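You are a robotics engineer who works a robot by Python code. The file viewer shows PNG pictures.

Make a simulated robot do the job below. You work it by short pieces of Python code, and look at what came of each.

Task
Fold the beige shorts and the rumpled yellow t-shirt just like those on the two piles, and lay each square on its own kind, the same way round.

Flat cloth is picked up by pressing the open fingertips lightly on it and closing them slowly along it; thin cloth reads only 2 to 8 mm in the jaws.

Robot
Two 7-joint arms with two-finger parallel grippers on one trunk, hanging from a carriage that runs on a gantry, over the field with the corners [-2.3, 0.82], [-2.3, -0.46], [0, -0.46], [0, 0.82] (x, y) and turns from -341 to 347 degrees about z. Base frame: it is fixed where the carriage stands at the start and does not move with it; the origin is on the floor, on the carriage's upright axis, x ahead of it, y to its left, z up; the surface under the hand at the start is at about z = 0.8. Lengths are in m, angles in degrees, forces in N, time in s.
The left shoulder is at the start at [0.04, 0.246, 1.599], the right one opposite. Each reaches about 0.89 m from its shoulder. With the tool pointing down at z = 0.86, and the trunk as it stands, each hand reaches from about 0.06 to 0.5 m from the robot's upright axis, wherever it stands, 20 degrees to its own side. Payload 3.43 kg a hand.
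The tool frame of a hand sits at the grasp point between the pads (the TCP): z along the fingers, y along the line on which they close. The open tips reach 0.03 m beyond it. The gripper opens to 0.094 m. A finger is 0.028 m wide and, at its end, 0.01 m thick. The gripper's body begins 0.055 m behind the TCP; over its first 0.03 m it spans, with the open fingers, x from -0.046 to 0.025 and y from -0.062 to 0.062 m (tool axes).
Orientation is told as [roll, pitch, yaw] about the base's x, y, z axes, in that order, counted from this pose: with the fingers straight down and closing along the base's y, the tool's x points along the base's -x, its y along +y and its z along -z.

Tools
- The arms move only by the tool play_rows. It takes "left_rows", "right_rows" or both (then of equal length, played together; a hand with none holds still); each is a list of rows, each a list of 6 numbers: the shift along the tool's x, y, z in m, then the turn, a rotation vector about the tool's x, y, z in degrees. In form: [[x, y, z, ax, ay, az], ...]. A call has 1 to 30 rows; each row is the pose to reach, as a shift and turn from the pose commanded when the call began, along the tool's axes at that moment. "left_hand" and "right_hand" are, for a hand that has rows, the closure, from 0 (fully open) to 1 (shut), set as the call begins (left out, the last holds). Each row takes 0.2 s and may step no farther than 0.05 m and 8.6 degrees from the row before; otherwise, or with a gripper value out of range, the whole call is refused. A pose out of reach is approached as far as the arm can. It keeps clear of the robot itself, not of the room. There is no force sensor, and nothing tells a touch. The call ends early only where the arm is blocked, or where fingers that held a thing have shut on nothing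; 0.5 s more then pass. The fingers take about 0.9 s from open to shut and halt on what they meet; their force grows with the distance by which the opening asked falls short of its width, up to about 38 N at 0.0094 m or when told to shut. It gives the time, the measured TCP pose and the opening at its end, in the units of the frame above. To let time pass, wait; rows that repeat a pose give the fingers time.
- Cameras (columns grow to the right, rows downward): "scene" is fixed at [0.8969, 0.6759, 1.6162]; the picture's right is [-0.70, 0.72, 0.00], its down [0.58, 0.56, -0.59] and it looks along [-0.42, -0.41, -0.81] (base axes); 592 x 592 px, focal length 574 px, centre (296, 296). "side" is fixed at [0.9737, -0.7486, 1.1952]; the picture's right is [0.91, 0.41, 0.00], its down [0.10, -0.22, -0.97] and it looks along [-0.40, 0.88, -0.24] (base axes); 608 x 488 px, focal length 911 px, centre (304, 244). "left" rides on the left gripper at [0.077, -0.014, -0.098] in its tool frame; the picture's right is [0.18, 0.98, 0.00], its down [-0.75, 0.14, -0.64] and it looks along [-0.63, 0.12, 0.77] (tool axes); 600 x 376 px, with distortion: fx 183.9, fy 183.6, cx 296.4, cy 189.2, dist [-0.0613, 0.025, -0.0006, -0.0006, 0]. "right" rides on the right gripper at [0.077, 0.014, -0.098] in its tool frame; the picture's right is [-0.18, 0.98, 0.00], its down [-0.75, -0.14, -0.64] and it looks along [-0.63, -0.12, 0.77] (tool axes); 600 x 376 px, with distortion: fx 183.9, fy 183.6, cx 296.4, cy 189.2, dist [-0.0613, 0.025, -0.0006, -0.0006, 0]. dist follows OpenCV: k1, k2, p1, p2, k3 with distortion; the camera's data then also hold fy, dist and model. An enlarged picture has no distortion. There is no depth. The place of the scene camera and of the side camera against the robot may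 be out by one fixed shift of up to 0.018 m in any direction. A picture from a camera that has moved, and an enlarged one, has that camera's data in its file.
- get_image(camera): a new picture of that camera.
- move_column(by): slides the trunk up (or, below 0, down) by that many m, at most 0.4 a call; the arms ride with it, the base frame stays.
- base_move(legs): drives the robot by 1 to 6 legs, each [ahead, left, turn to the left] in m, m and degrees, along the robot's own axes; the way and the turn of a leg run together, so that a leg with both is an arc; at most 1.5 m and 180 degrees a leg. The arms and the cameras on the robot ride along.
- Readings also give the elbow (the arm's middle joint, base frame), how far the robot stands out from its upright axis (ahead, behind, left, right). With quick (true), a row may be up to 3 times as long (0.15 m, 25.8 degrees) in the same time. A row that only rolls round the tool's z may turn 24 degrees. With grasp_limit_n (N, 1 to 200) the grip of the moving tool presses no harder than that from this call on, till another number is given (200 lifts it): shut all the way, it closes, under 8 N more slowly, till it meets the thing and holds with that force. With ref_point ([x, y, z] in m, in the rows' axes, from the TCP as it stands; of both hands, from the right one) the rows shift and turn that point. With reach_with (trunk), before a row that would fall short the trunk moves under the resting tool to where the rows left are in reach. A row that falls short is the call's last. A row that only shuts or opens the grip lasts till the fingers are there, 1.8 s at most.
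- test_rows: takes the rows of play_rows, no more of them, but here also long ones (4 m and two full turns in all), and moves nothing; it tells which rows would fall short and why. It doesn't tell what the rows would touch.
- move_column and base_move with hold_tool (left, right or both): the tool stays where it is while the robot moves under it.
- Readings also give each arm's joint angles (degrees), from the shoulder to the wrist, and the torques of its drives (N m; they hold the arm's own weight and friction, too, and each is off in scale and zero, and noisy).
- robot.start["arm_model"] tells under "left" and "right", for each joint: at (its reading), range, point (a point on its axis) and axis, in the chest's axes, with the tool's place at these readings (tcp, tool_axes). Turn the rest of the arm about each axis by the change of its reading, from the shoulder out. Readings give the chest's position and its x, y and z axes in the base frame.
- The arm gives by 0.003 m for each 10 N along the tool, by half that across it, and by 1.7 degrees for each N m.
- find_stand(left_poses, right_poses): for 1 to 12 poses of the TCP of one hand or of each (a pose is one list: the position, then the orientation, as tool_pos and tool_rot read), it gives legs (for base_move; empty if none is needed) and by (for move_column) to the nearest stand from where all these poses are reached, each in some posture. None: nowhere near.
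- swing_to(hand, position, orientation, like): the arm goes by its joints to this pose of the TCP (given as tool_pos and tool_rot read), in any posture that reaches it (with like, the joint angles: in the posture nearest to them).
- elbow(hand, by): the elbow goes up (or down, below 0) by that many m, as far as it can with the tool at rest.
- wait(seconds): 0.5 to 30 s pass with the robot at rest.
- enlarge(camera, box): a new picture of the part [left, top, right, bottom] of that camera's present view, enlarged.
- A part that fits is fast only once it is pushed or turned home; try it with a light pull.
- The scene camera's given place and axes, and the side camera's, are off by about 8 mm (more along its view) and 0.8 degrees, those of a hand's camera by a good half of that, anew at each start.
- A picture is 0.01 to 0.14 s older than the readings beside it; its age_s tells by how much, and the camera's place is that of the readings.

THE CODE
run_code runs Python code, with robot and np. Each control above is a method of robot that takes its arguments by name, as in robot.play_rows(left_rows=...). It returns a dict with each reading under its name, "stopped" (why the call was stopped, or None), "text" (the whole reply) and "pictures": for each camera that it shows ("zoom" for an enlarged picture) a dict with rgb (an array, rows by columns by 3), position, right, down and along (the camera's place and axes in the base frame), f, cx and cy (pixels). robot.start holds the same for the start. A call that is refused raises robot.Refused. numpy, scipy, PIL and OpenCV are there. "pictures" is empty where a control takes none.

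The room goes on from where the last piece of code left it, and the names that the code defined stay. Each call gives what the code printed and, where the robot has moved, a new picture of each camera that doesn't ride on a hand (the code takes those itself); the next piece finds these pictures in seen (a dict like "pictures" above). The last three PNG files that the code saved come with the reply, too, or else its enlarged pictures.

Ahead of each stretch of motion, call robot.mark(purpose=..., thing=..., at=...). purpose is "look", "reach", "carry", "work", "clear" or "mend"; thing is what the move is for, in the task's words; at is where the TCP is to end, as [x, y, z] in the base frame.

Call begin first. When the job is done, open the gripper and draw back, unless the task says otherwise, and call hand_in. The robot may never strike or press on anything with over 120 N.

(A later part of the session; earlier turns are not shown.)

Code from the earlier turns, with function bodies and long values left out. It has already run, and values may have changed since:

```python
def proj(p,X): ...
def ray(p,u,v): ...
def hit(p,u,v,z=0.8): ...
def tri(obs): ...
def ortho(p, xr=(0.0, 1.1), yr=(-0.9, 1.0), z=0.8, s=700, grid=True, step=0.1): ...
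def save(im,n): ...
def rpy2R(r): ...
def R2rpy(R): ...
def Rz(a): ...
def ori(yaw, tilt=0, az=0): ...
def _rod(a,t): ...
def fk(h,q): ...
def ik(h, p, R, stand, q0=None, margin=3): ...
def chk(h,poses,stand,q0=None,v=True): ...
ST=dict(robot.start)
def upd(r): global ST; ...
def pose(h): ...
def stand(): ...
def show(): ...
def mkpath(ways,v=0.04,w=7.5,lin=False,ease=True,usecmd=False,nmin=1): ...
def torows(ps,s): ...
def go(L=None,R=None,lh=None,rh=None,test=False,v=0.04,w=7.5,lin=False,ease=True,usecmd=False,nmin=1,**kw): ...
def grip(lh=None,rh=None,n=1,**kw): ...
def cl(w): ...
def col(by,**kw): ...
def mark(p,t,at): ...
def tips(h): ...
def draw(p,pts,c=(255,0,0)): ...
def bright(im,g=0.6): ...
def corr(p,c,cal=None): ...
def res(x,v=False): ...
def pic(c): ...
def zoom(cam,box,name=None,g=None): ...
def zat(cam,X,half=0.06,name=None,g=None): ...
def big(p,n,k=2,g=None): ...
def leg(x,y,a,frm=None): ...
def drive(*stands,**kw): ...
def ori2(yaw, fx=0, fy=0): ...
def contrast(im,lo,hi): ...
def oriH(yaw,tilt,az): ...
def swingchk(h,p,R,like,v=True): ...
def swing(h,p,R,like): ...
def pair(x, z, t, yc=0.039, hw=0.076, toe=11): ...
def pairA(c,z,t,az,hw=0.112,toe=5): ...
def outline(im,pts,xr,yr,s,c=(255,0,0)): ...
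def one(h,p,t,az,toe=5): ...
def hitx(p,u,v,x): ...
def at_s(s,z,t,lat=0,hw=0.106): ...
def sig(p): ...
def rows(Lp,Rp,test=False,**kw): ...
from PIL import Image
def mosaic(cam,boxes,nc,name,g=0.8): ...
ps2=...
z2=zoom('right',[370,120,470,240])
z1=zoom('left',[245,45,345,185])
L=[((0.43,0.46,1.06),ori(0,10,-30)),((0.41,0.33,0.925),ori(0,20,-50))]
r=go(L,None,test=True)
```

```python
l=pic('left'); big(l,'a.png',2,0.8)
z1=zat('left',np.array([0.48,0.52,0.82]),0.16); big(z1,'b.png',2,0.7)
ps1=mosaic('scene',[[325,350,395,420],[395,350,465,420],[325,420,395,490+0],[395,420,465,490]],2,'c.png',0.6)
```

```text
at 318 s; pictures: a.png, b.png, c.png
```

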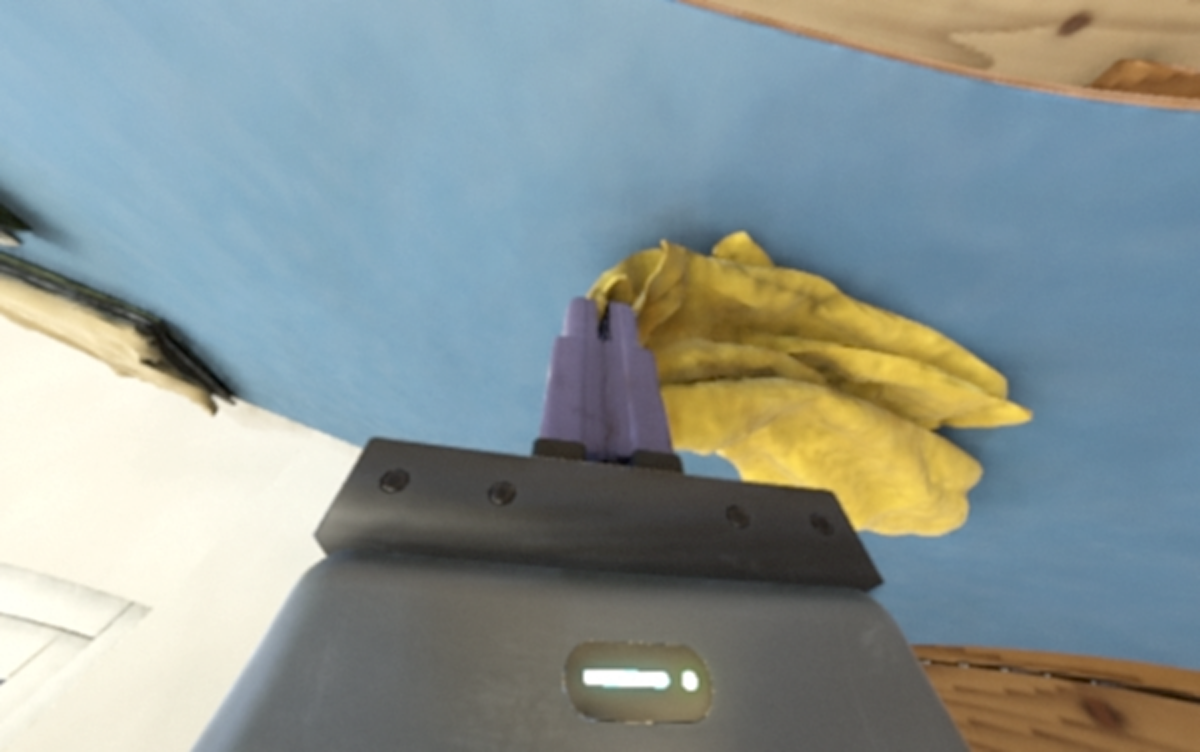

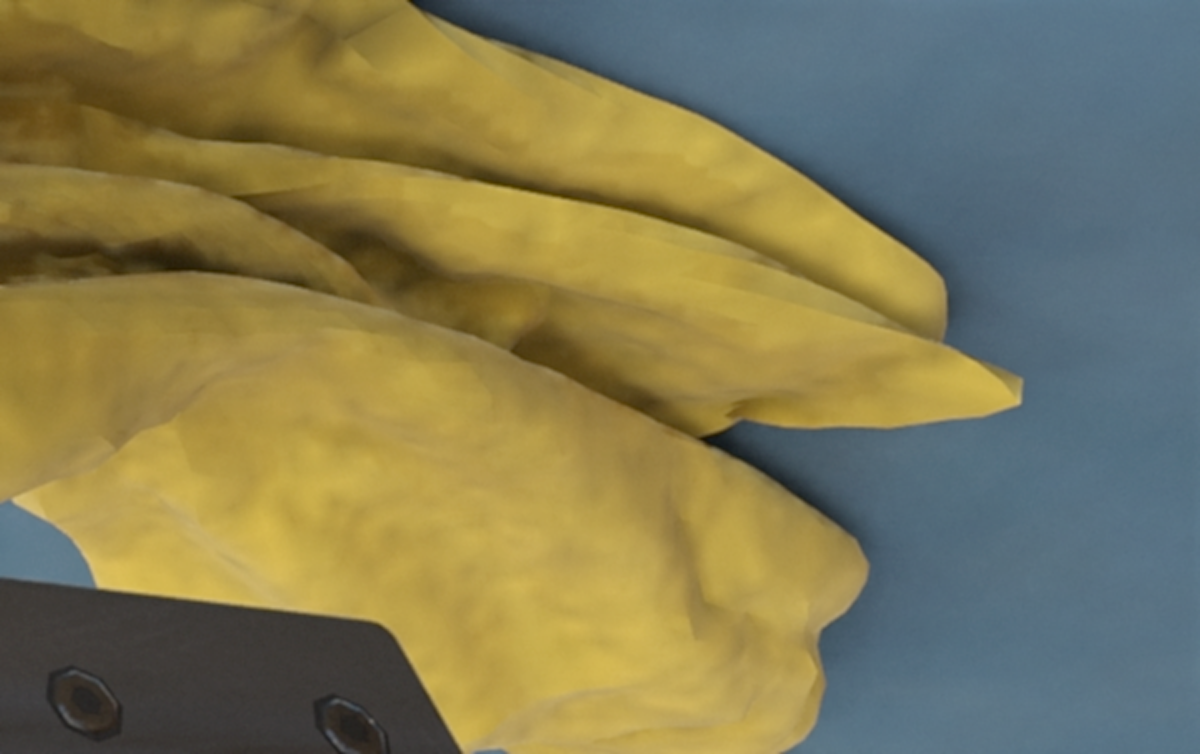

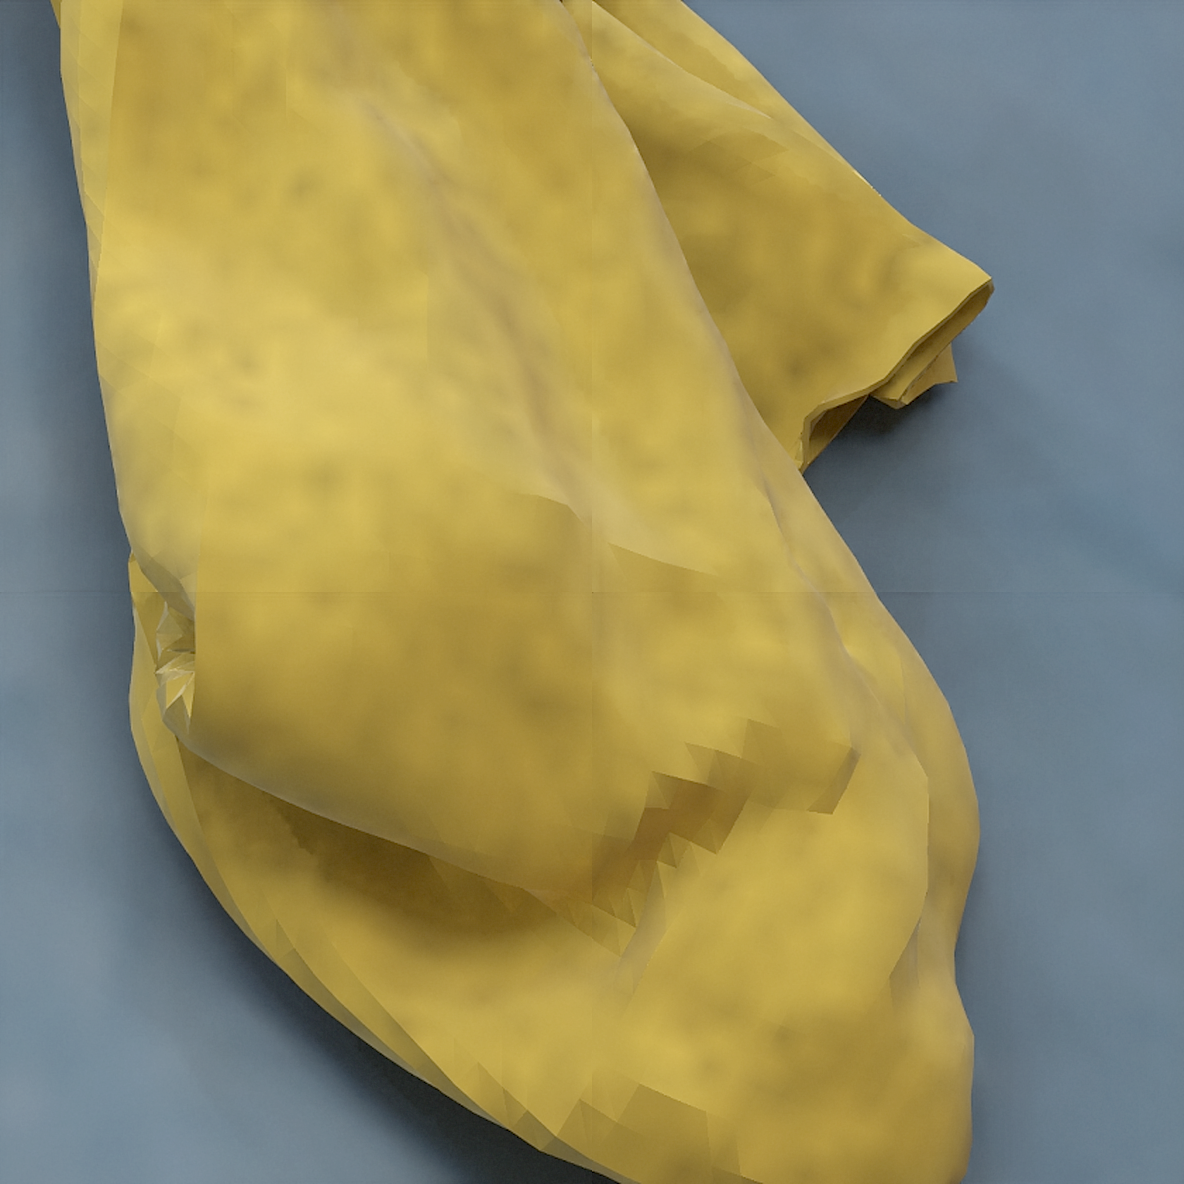

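```python
z=zat('scene',np.array([0.56,0.57,0.82]),0.16)
im=ortho(z,(0.40,0.72),(0.38,0.74),0.815,3000,True,0.02)
print(type(im))
save(bright(im,0.7) if False else im,'a.png') if not isinstance(im,Image.Image) else im.save('a.png')
zs=zat('side',np.array([0.59,0.55,0.83]),0.07); big(zs,'b.png',2,0.7)
```

```text
<class 'numpy.ndarray'>
at 318 s; pictures: a.png, b.png
```

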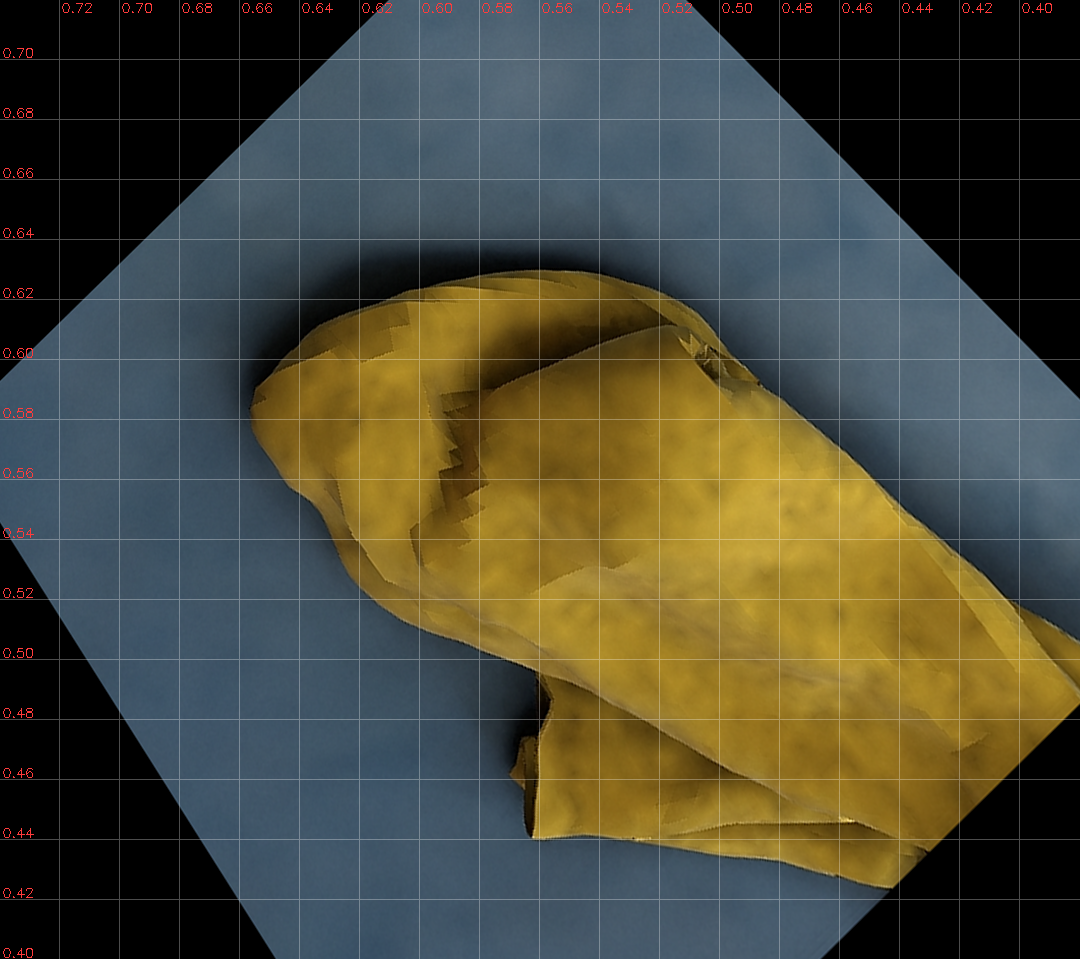

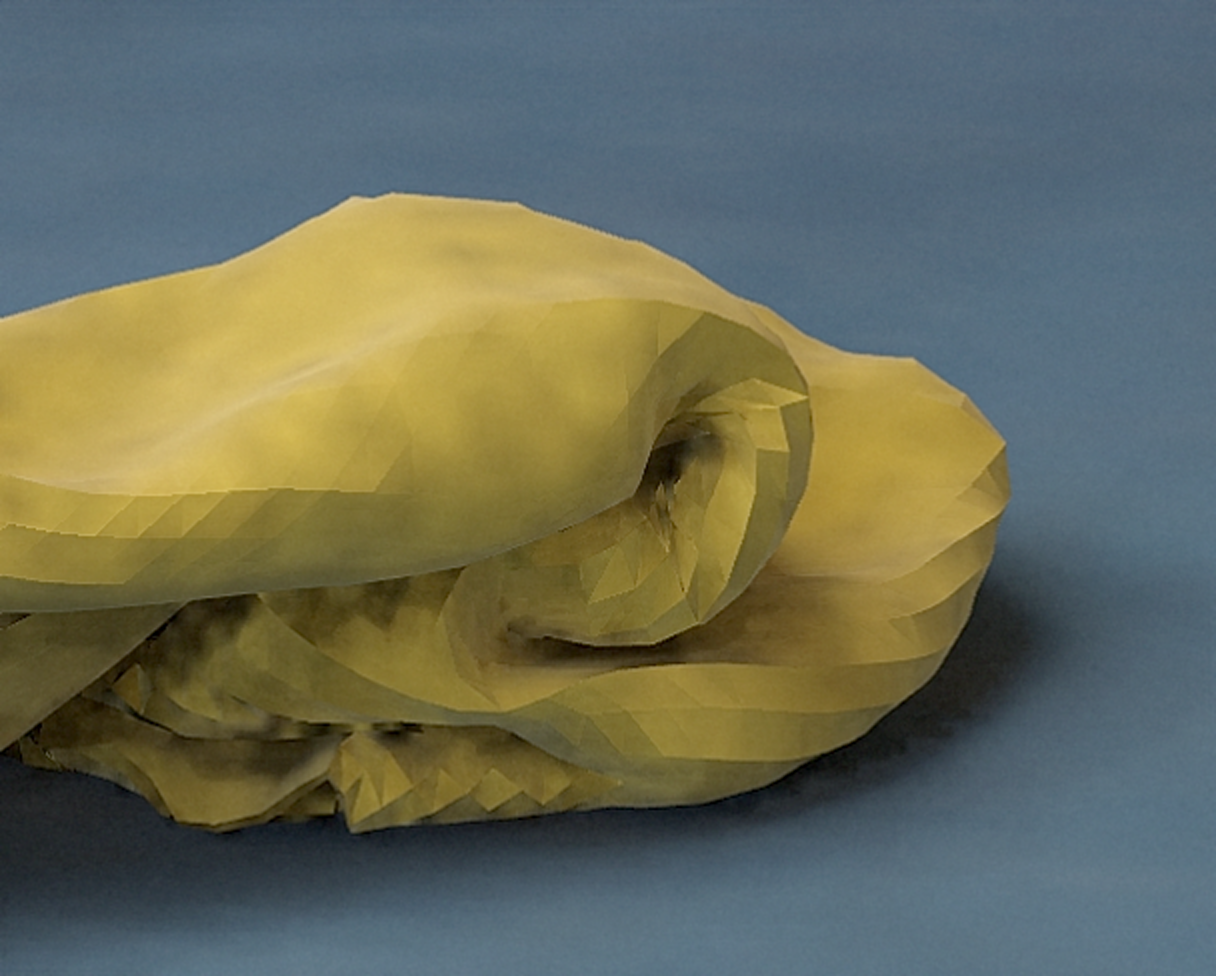

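```python
print(tri([(zs,880/2,700/2),(z,*proj(z,np.array([0.628,0.56,0.815])))]))
L=[((0.42,0.33,1.0),ori(-10,18,-40)),((0.61,0.585,1.13),ori(-95,15,0))]
r=go(L,None,test=True)
st=stand()
chk('left',L,st,ST['left_joint angles'])
chk('left',[L[1]],st,[20,15,-10,80,-20,-80,-60])
st2=(st[0],st[1],st[2],1.41)
chk('left',[((0.622,0.585,0.835),ori(-95,15,0))],st2,[20,15,-10,80,-20,-80,-60])
q=swingchk('left',L[1][0],L[1][1],[20,15,-10,80,-20,-80,-60])
```

```text
(array([0.6239, 0.5582, 0.8047]), [array([2.2, 0.9]), array([ 0.6, -1. ])])
15 rows; every row is in reach
left [0.42 0.33 1.  ] q [  57   -3 -115   56  -35  -20  135] err 0.000 0.0 elbow [0.28 0.6  1.42]
left [0.61  0.585 1.13 ] q [  85   10 -137   55  -36    8   52] err 0.000 0.0 elbow [0.34 0.69 1.56]
left [0.61  0.585 1.13 ] q [ 33   3 -11  58 -23 -74 -63] err 0.000 0.0 elbow [0.21 0.66 1.35]
left [0.622 0.585 0.835] q [ 44   1 -21  25 -18 -51 -64] err 0.000 0.0 elbow [0.26 0.64 1.19]
left q [ 33.   3. -11.  58. -23. -74. -63.] err 0.0
[[0.41 0.33 0.93 0.23 0.56 1.38 0.37 0.38 1.1 ]
 [0.43 0.31 0.95 0.23 0.56 1.37 0.38 0.36 1.12]
 [0.45 0.3  0.98 0.23 0.57 1.37 0.39 0.35 1.15]
 [0.49 0.3  1.01 0.23 0.58 1.37 0.42 0.35 1.18]
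 [0.52 0.33 1.04 0.23 0.6  1.37 0.45 0.37 1.21]
 [0.56 0.37 1.07 0.23 0.61 1.36 0.49 0.4  1.24]
 [0.59 0.43 1.09 0.22 0.62 1.36 0.52 0.45 1.27]
 [0.61 0.5  1.11 0.22 0.64 1.35 0.55 0.51 1.29]
 [0.61 0.59 1.13 0.21 0.66 1.35 0.56 0.58 1.31]]
at 318 s; pictures: scene, side
```

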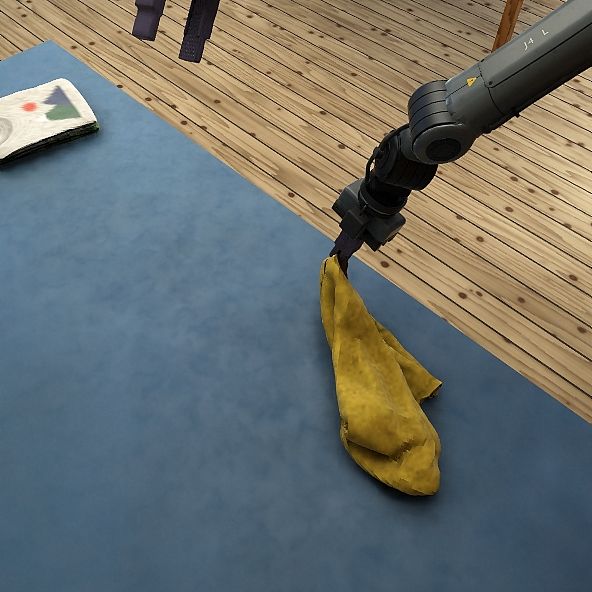

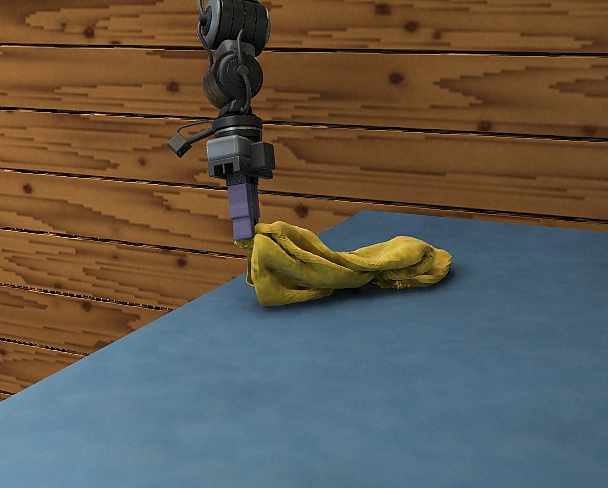

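```python
mark('clear','yellow t-shirt hem',[0.41,0.33,0.925])
grip(lh=cl(0.036))
mark('reach','yellow t-shirt shoulder',[0.615,0.585,0.90])
swing('left',(0.615,0.585,1.14),ori(-93,10,0),[33,3,-11,58,-23,-74,-63])
col(-0.235); show()
l=pic('left'); big(l,'a.png',2,0.8)
z=zat('scene',np.array([0.53,0.50,0.82]),0.24); big(z,'c.png',2,0.7)
z1=zat('left',np.array([0.58,0.6,0.82]),0.09); big(z1,'b.png',2,0.7)
```

```text
widths 0.0355 0.0555
left [0.6145 0.5848 0.9056] [ 10.    0.6 -93.1] w 0.0355 q [ 37   0  -8  53 -20 -79 -68] elb [0.229, 0.643, 1.13]
right [0.5602 0.1692 1.0506] [-43.4 -14.1  95.7] w 0.0555 q [ 16  -5  20 102 -60 -69 -47] elb [0.129, 0.171, 1.066]
stand (-0.0345, 0.3965, 0.5, 1.3824) t 327.0
at 327 s; pictures: scene, side, a.png, c.png, b.png
```

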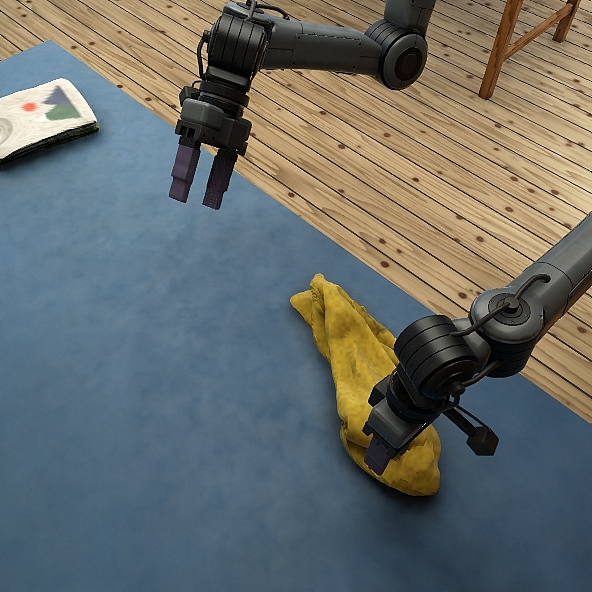

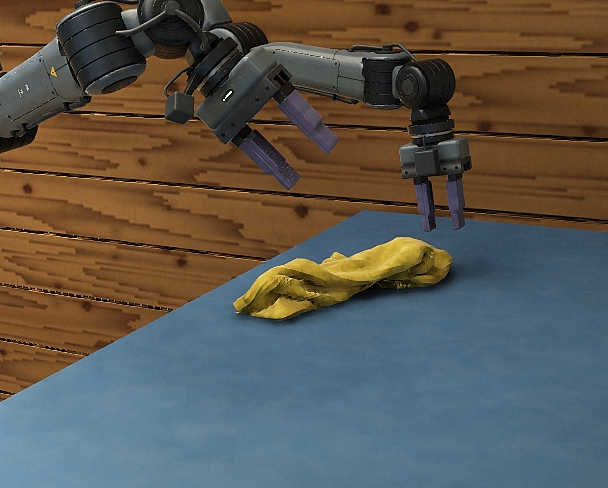

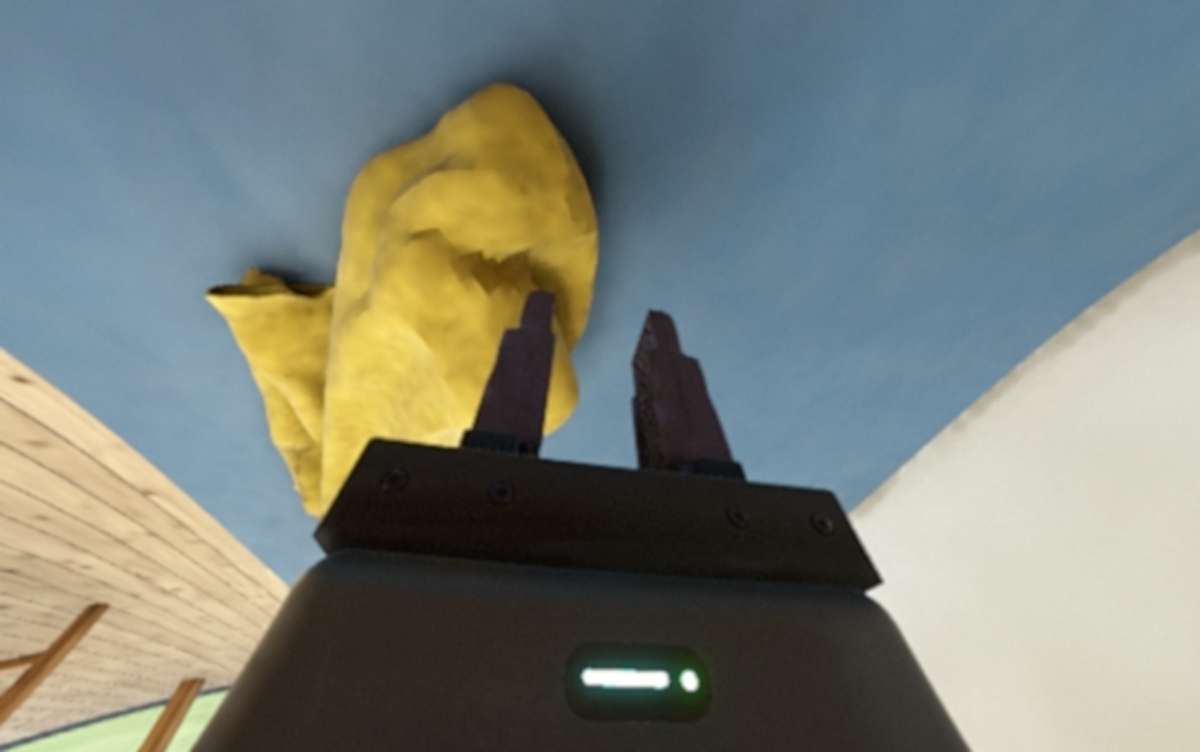

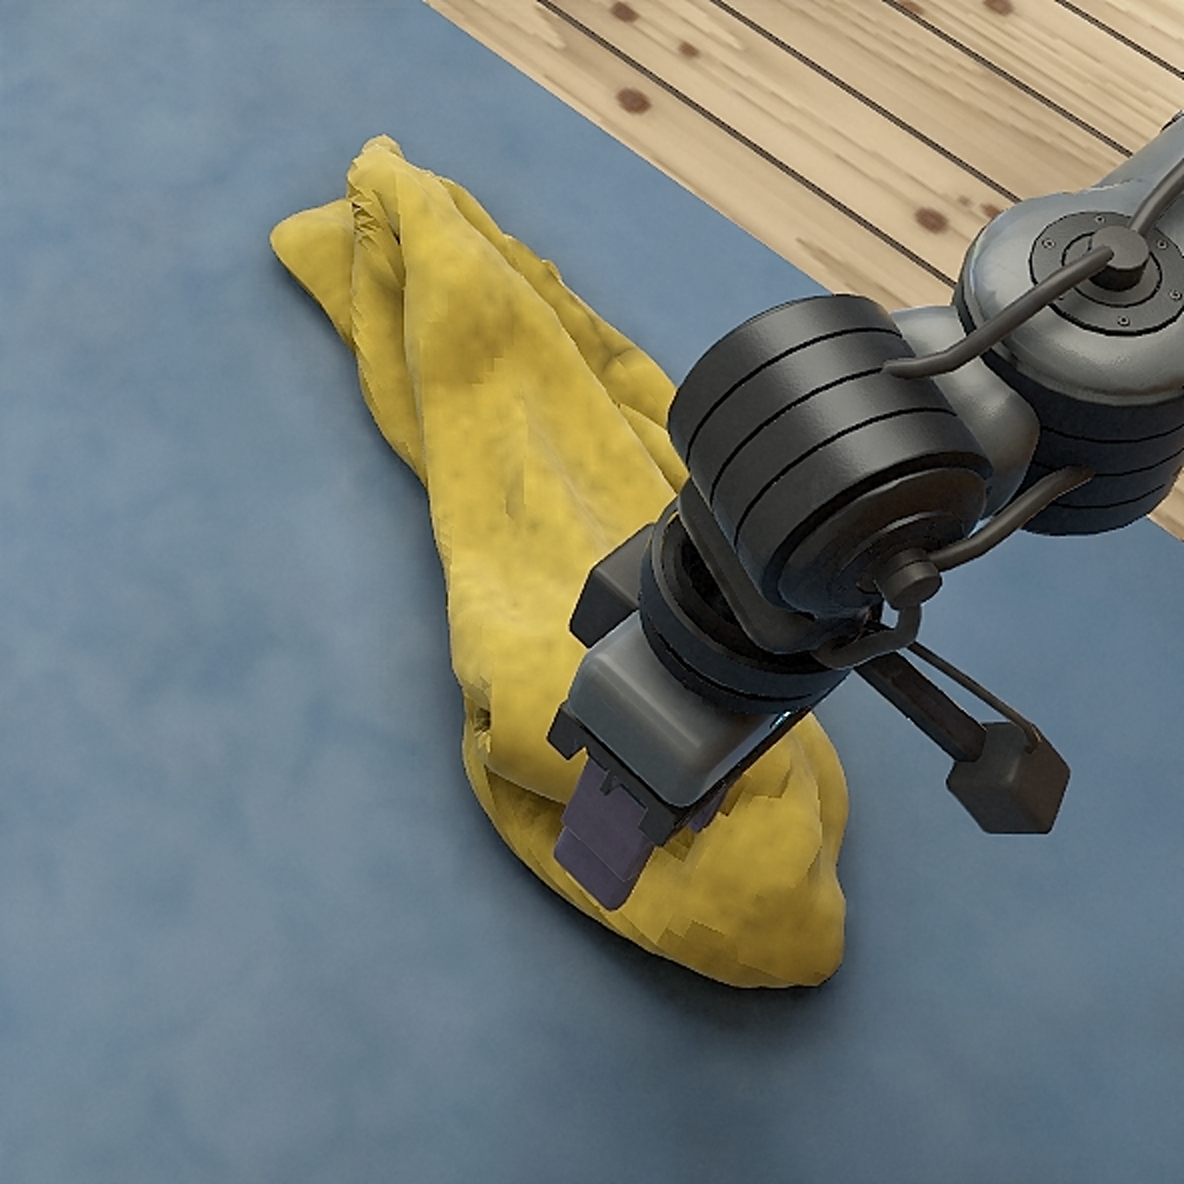

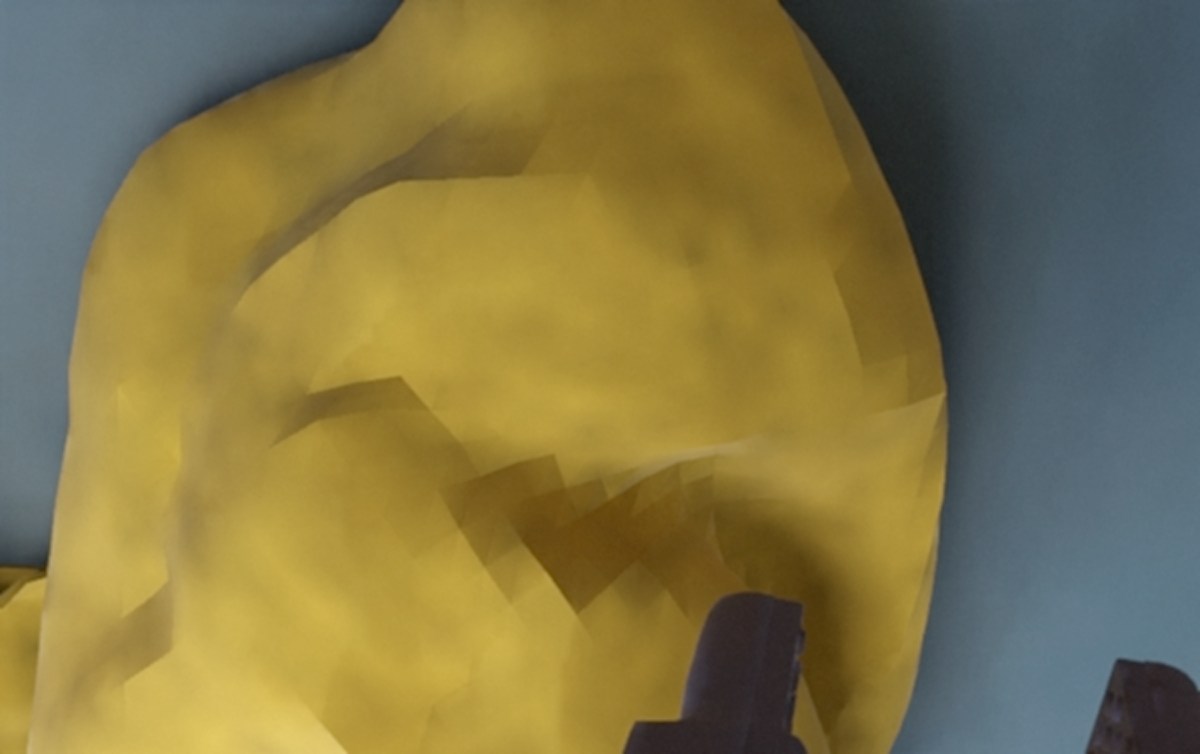

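```python
print(hit(z1,945/2,400/2,0.825),hit(z1,915/2,690/2,0.81))
L=[((0.616,0.58,0.8335),ori(-93,4,0))]
r=go(L,None,test=True)
if 'every row' in r['text']:
    go(L,None,v=0.03)
    grip(lh=1.0); show()
    l=pic('left'); big(l,'a.png',2,0.8)
    if ST['left_width']>0.001:
        mark('work','yellow t-shirt: lift to hang free',[0.616,0.58,1.07])
        col(0.24); show()
        zs=zat('side',np.array([0.55,0.5,0.94]),0.2);big(zs,'b.png',2,0.7)
        l=pic('left'); big(l,'c.png',2,0.8)
```

```text
[0.6271 0.6038 0.825 ] [0.6322 0.5463 0.81  ]
3 rows; every row is in reach
left off by [0.0026 0.0011 0.0043]
widths 0.0022 0.0555
left [0.6164 0.5799 0.8358] [  4.1   0.2 -93. ] w 0.0022 q [ 54  -6  -4  10   0 -60 -87] elb [0.293, 0.613, 1.211]
right [0.5605 0.1693 1.0502] [-43.3 -14.1  95.7] w 0.0555 q [ 16  -5  20 101 -60 -69 -47] elb [0.128, 0.17, 1.066]
stand (-0.0345, 0.3965, 0.5, 1.383) t 329.2
left [0.6146 0.58   1.0728] [  3.9   0.2 -92.9] w 0.0022 q [ 54  -6  -4  10   1 -60 -87] elb [0.293, 0.612, 1.45]
right [0.56   0.1684 1.2898] [-43.3 -14.1  95.7] w 0.0555 q [ 16  -5  20 101 -60 -69 -47] elb [0.129, 0.17, 1.305]
stand (-0.0345, 0.3965, 0.5, 1.6221) t 332.6
at 333 s; pictures: scene, side, a.png, b.png, c.png
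```

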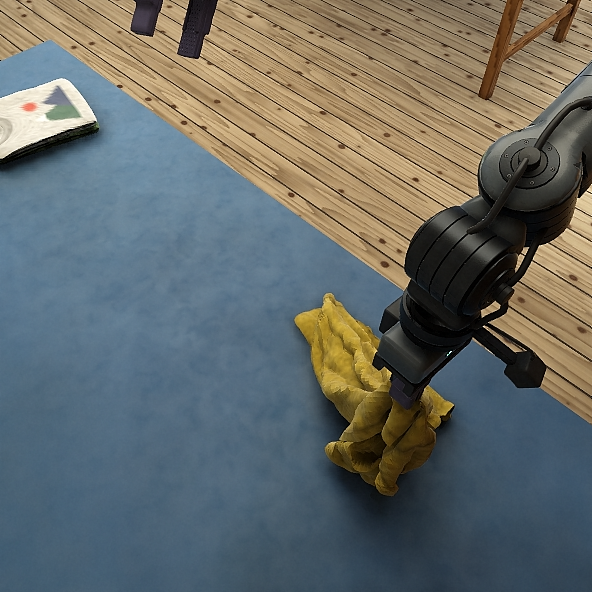

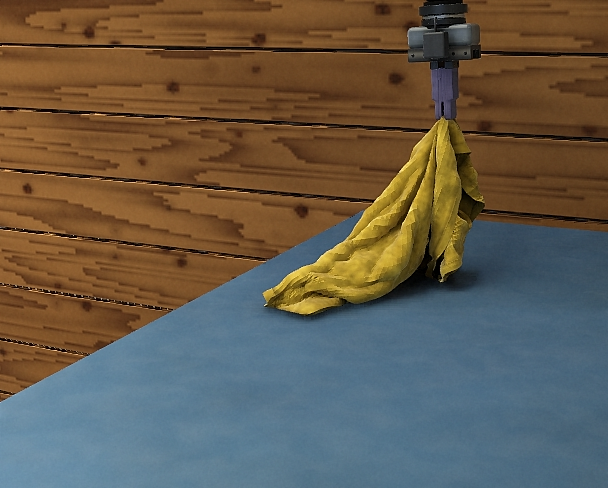

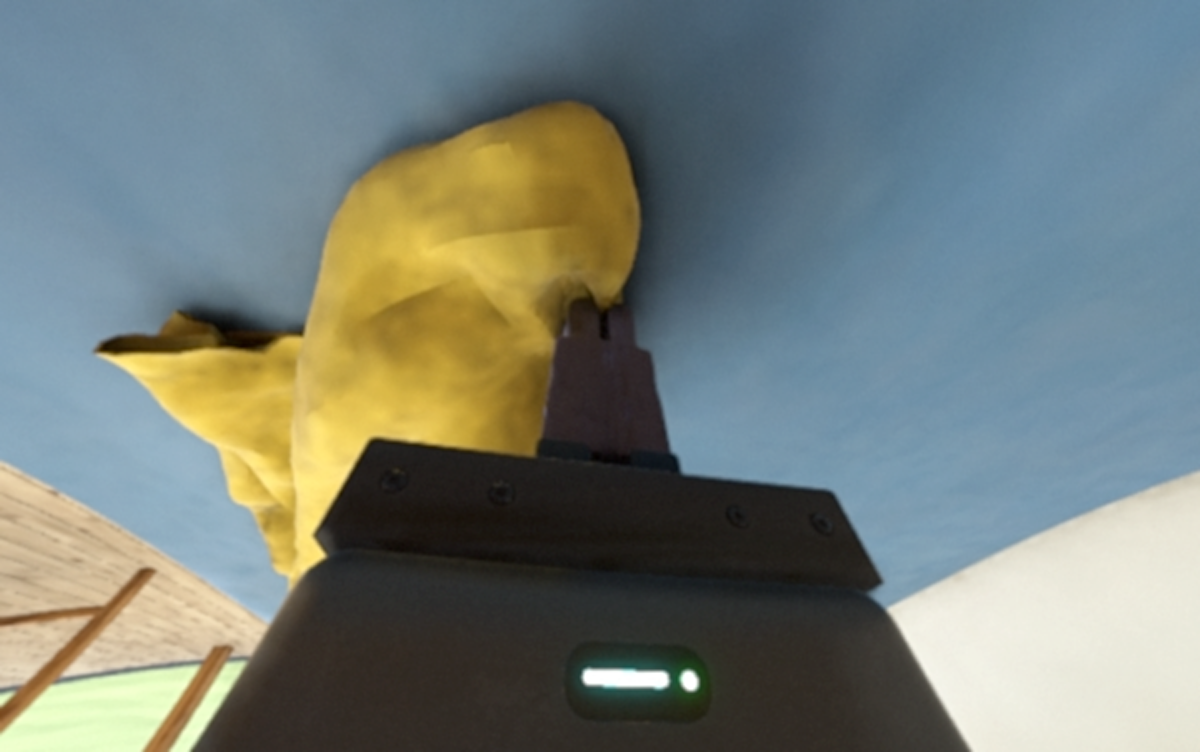

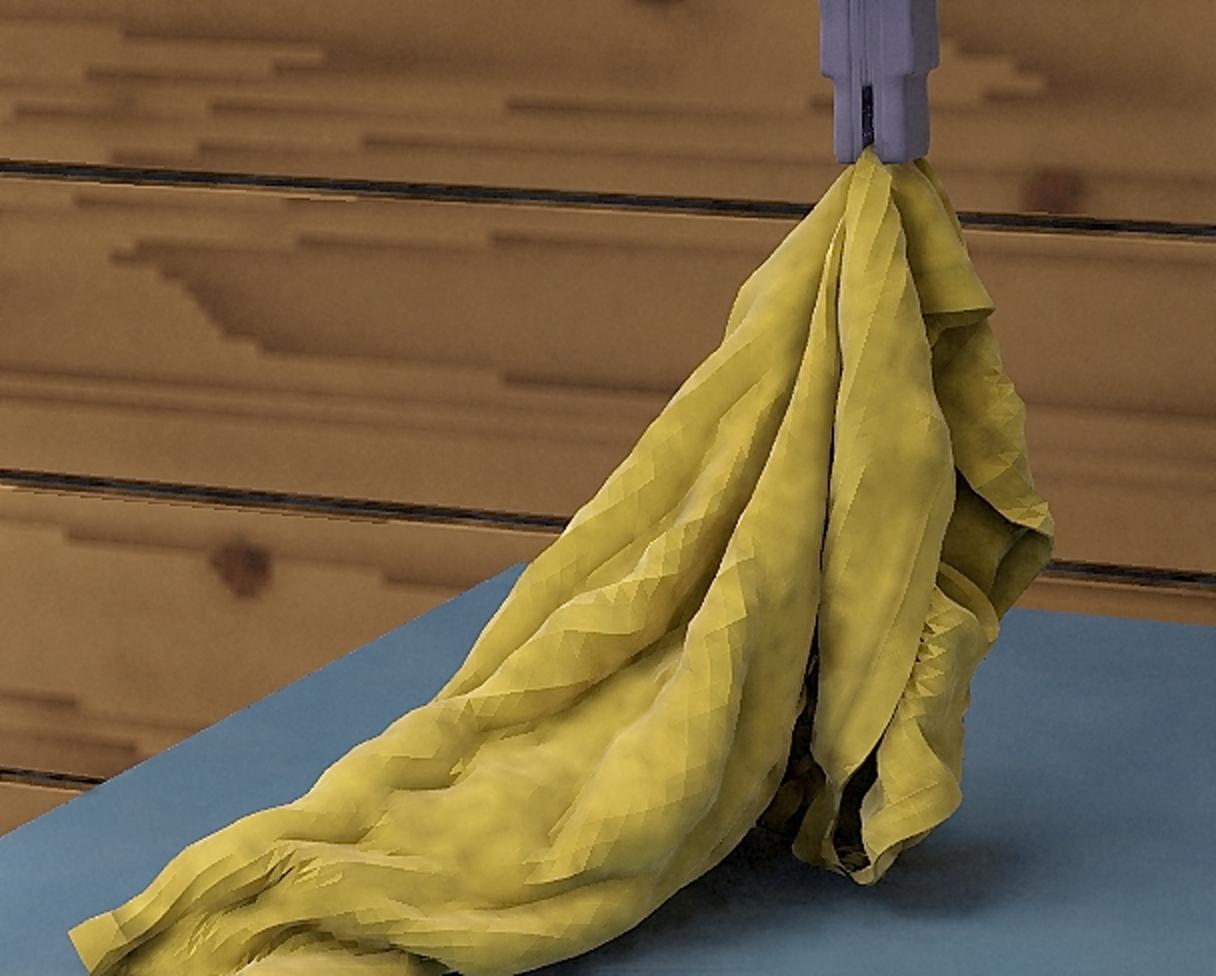

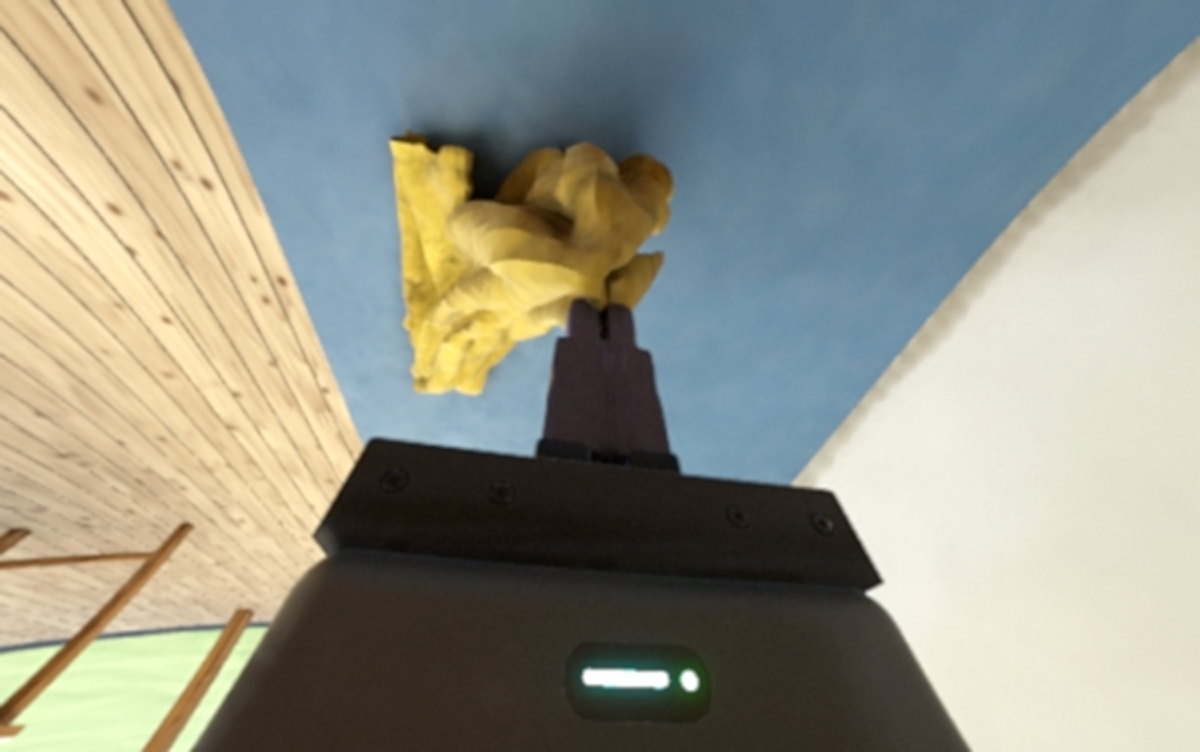

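```python
ps2=mosaic('side',[[390,110,490,200],[390,200,490,290]],1,'a.png',0.6)
ps1=mosaic('scene',[[315,365,390,440],[390,365,465,440],[315,440,390,515],[390,440,465,515]],2,'b.png',0.6)
z1=zoom('left',[185,55,345,205]); big(z1,'c.png',2,0.7)
```

```text
at 333 s; pictures: a.png, b.png, c.png
```

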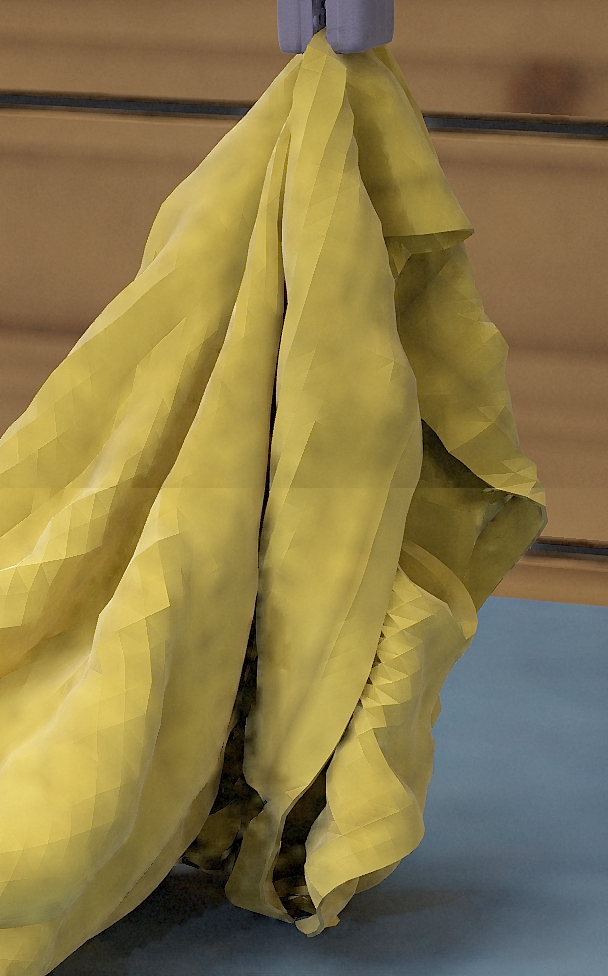

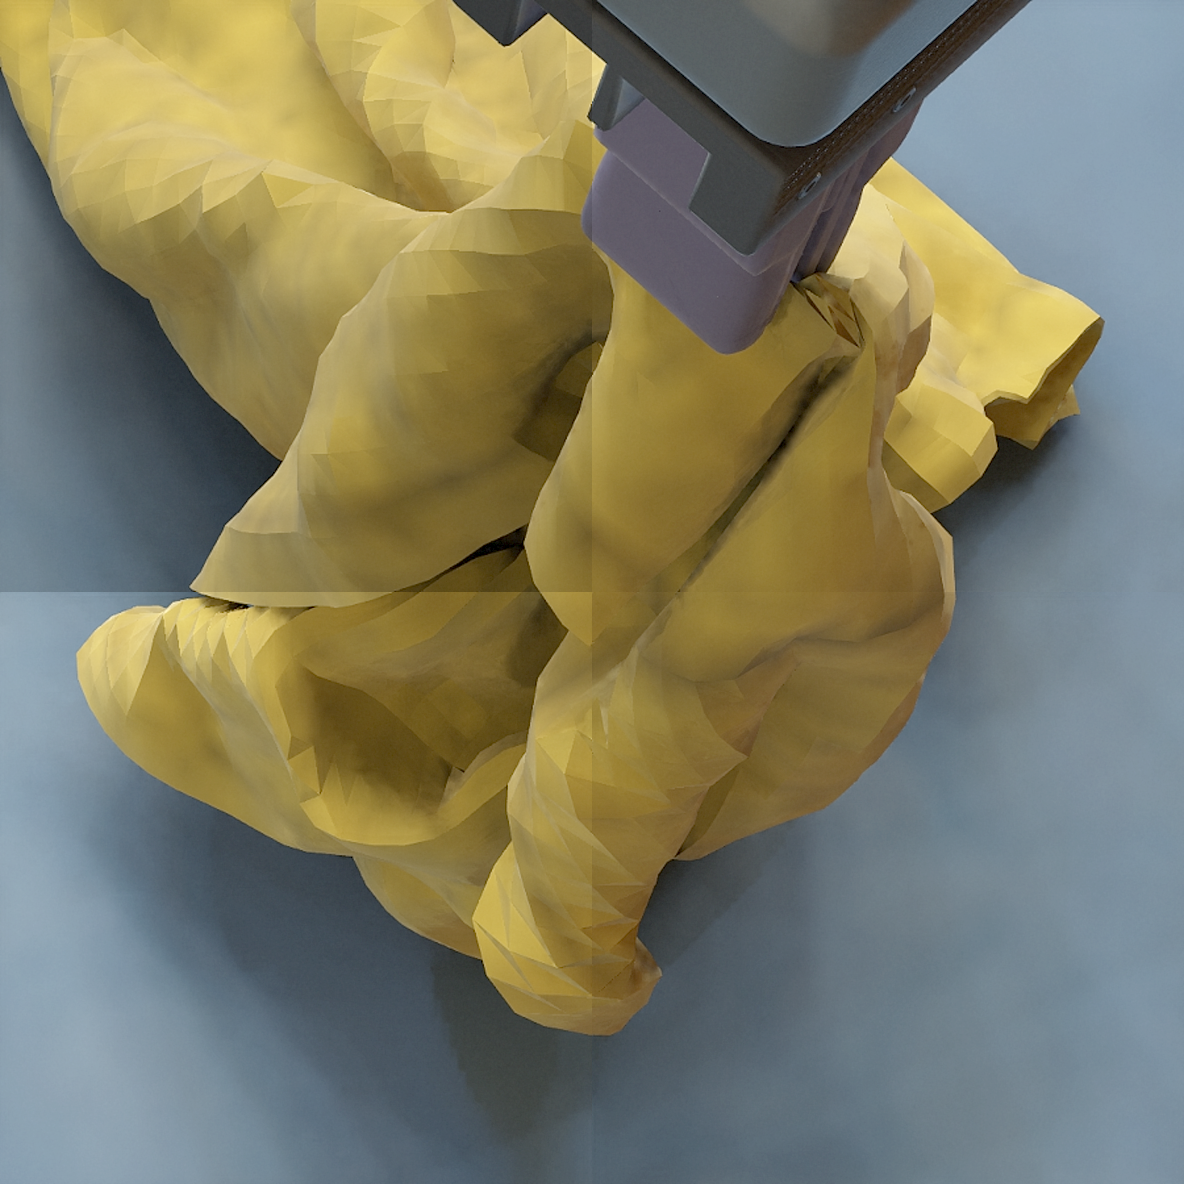

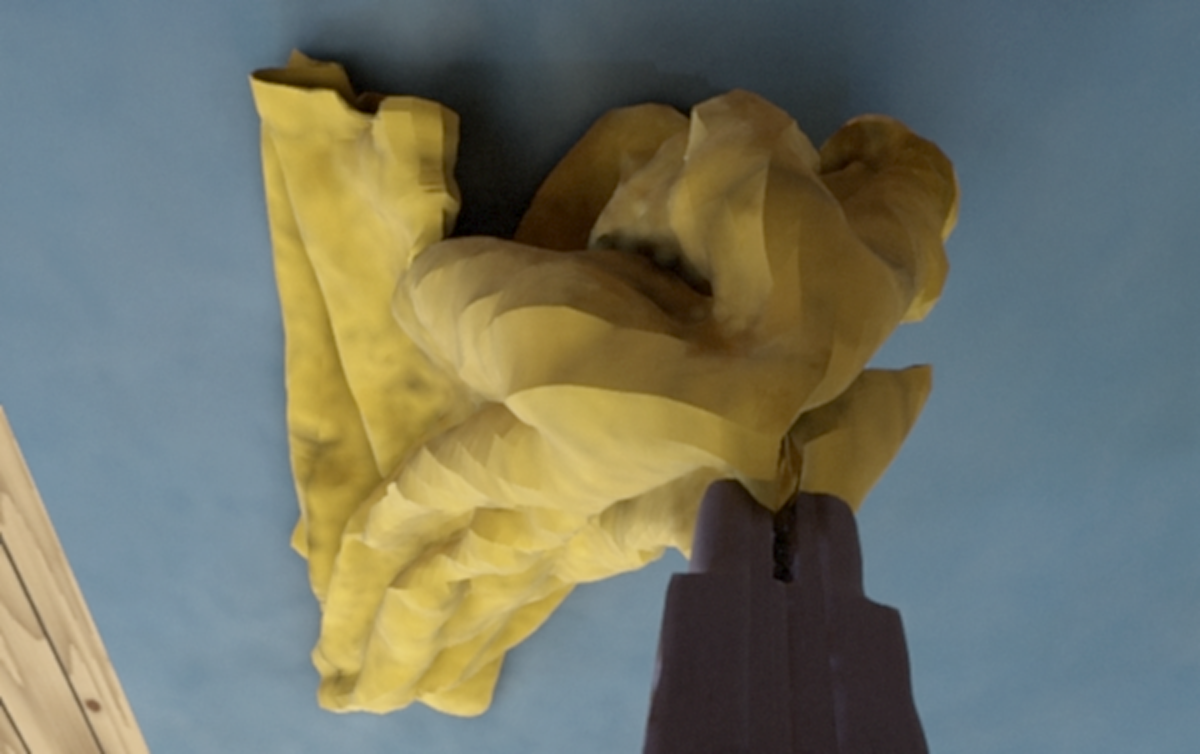

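```python
L=[((0.58,0.55,1.22),ori(-30,25,0)),((0.57,0.50,1.38),ori(30,50,0)),((0.58,0.46,1.47),ori(88,75,0))]
r=go(L,None,test=True)
chk('left',L,stand(),ST['left_joint angles'])
```

```text
27 rows; every row is in reach
left [0.58 0.55 1.22] q [ 24 -10 -14  81  52 -77 -68] err 0.000 0.0 elbow [0.17 0.58 1.33]
left [0.57 0.5  1.38] q [ 22 -19 -21 102  71 -63 -28] err 0.000 0.0 elbow [0.15 0.52 1.34]
left [0.58 0.46 1.47] q [ 16 -20 -26 109  46 -43  49] err 0.000 0.0 elbow [0.12 0.52 1.33]
at 333 s; pictures: scene, side
```

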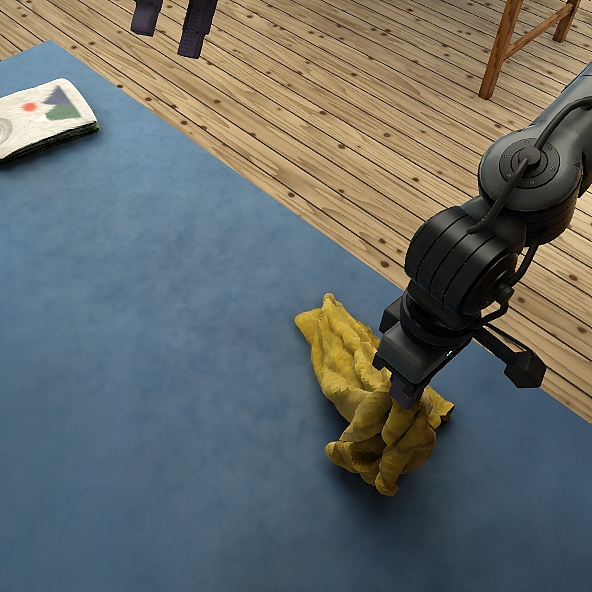

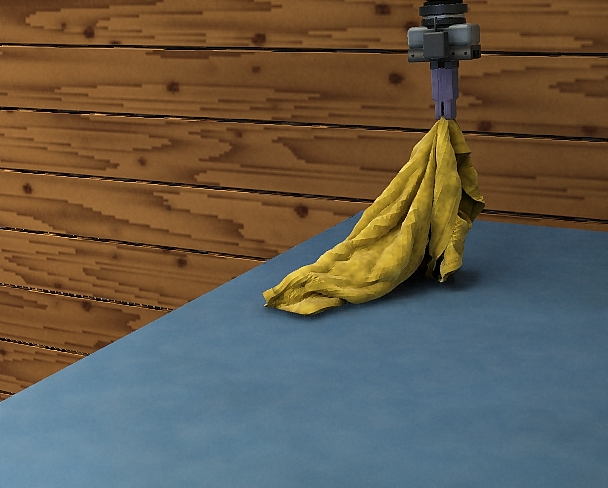

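```python
L=[((0.58,0.55,1.22),ori(-30,25,0)),((0.57,0.52,1.38),ori(30,50,0)),((0.58,0.50,1.47),ori(88,75,0))]
mark('work','yellow t-shirt: lift to hang free',[0.58,0.5,1.47])
go(L,None); show()
upd(robot.wait(seconds=1.0))
zs=zat('side',np.array([0.58,0.5,1.02]),0.22);big(zs,'a.png',2,0.7)
rr=pic('right'); big(rr,'b.png',2,0.8)
l=pic('left'); big(l,'c.png',2,0.8)
```

```text
left off by [-0.0065  0.009  -0.0298]
left [0.5735 0.509  1.4402] [-62.7 -21.8  75.9] w 0.0022 q [ 18 -10 -23 112  46 -62  32] elb [0.132, 0.575, 1.316]
right [0.5599 0.1691 1.29  ] [-43.3 -14.1  95.7] w 0.0555 q [ 16  -5  20 101 -60 -69 -47] elb [0.129, 0.17, 1.306]
stand (-0.0345, 0.3966, 0.5, 1.6225) t 338.6
at 341 s; pictures: scene, side, a.png, b.png, c.png
```

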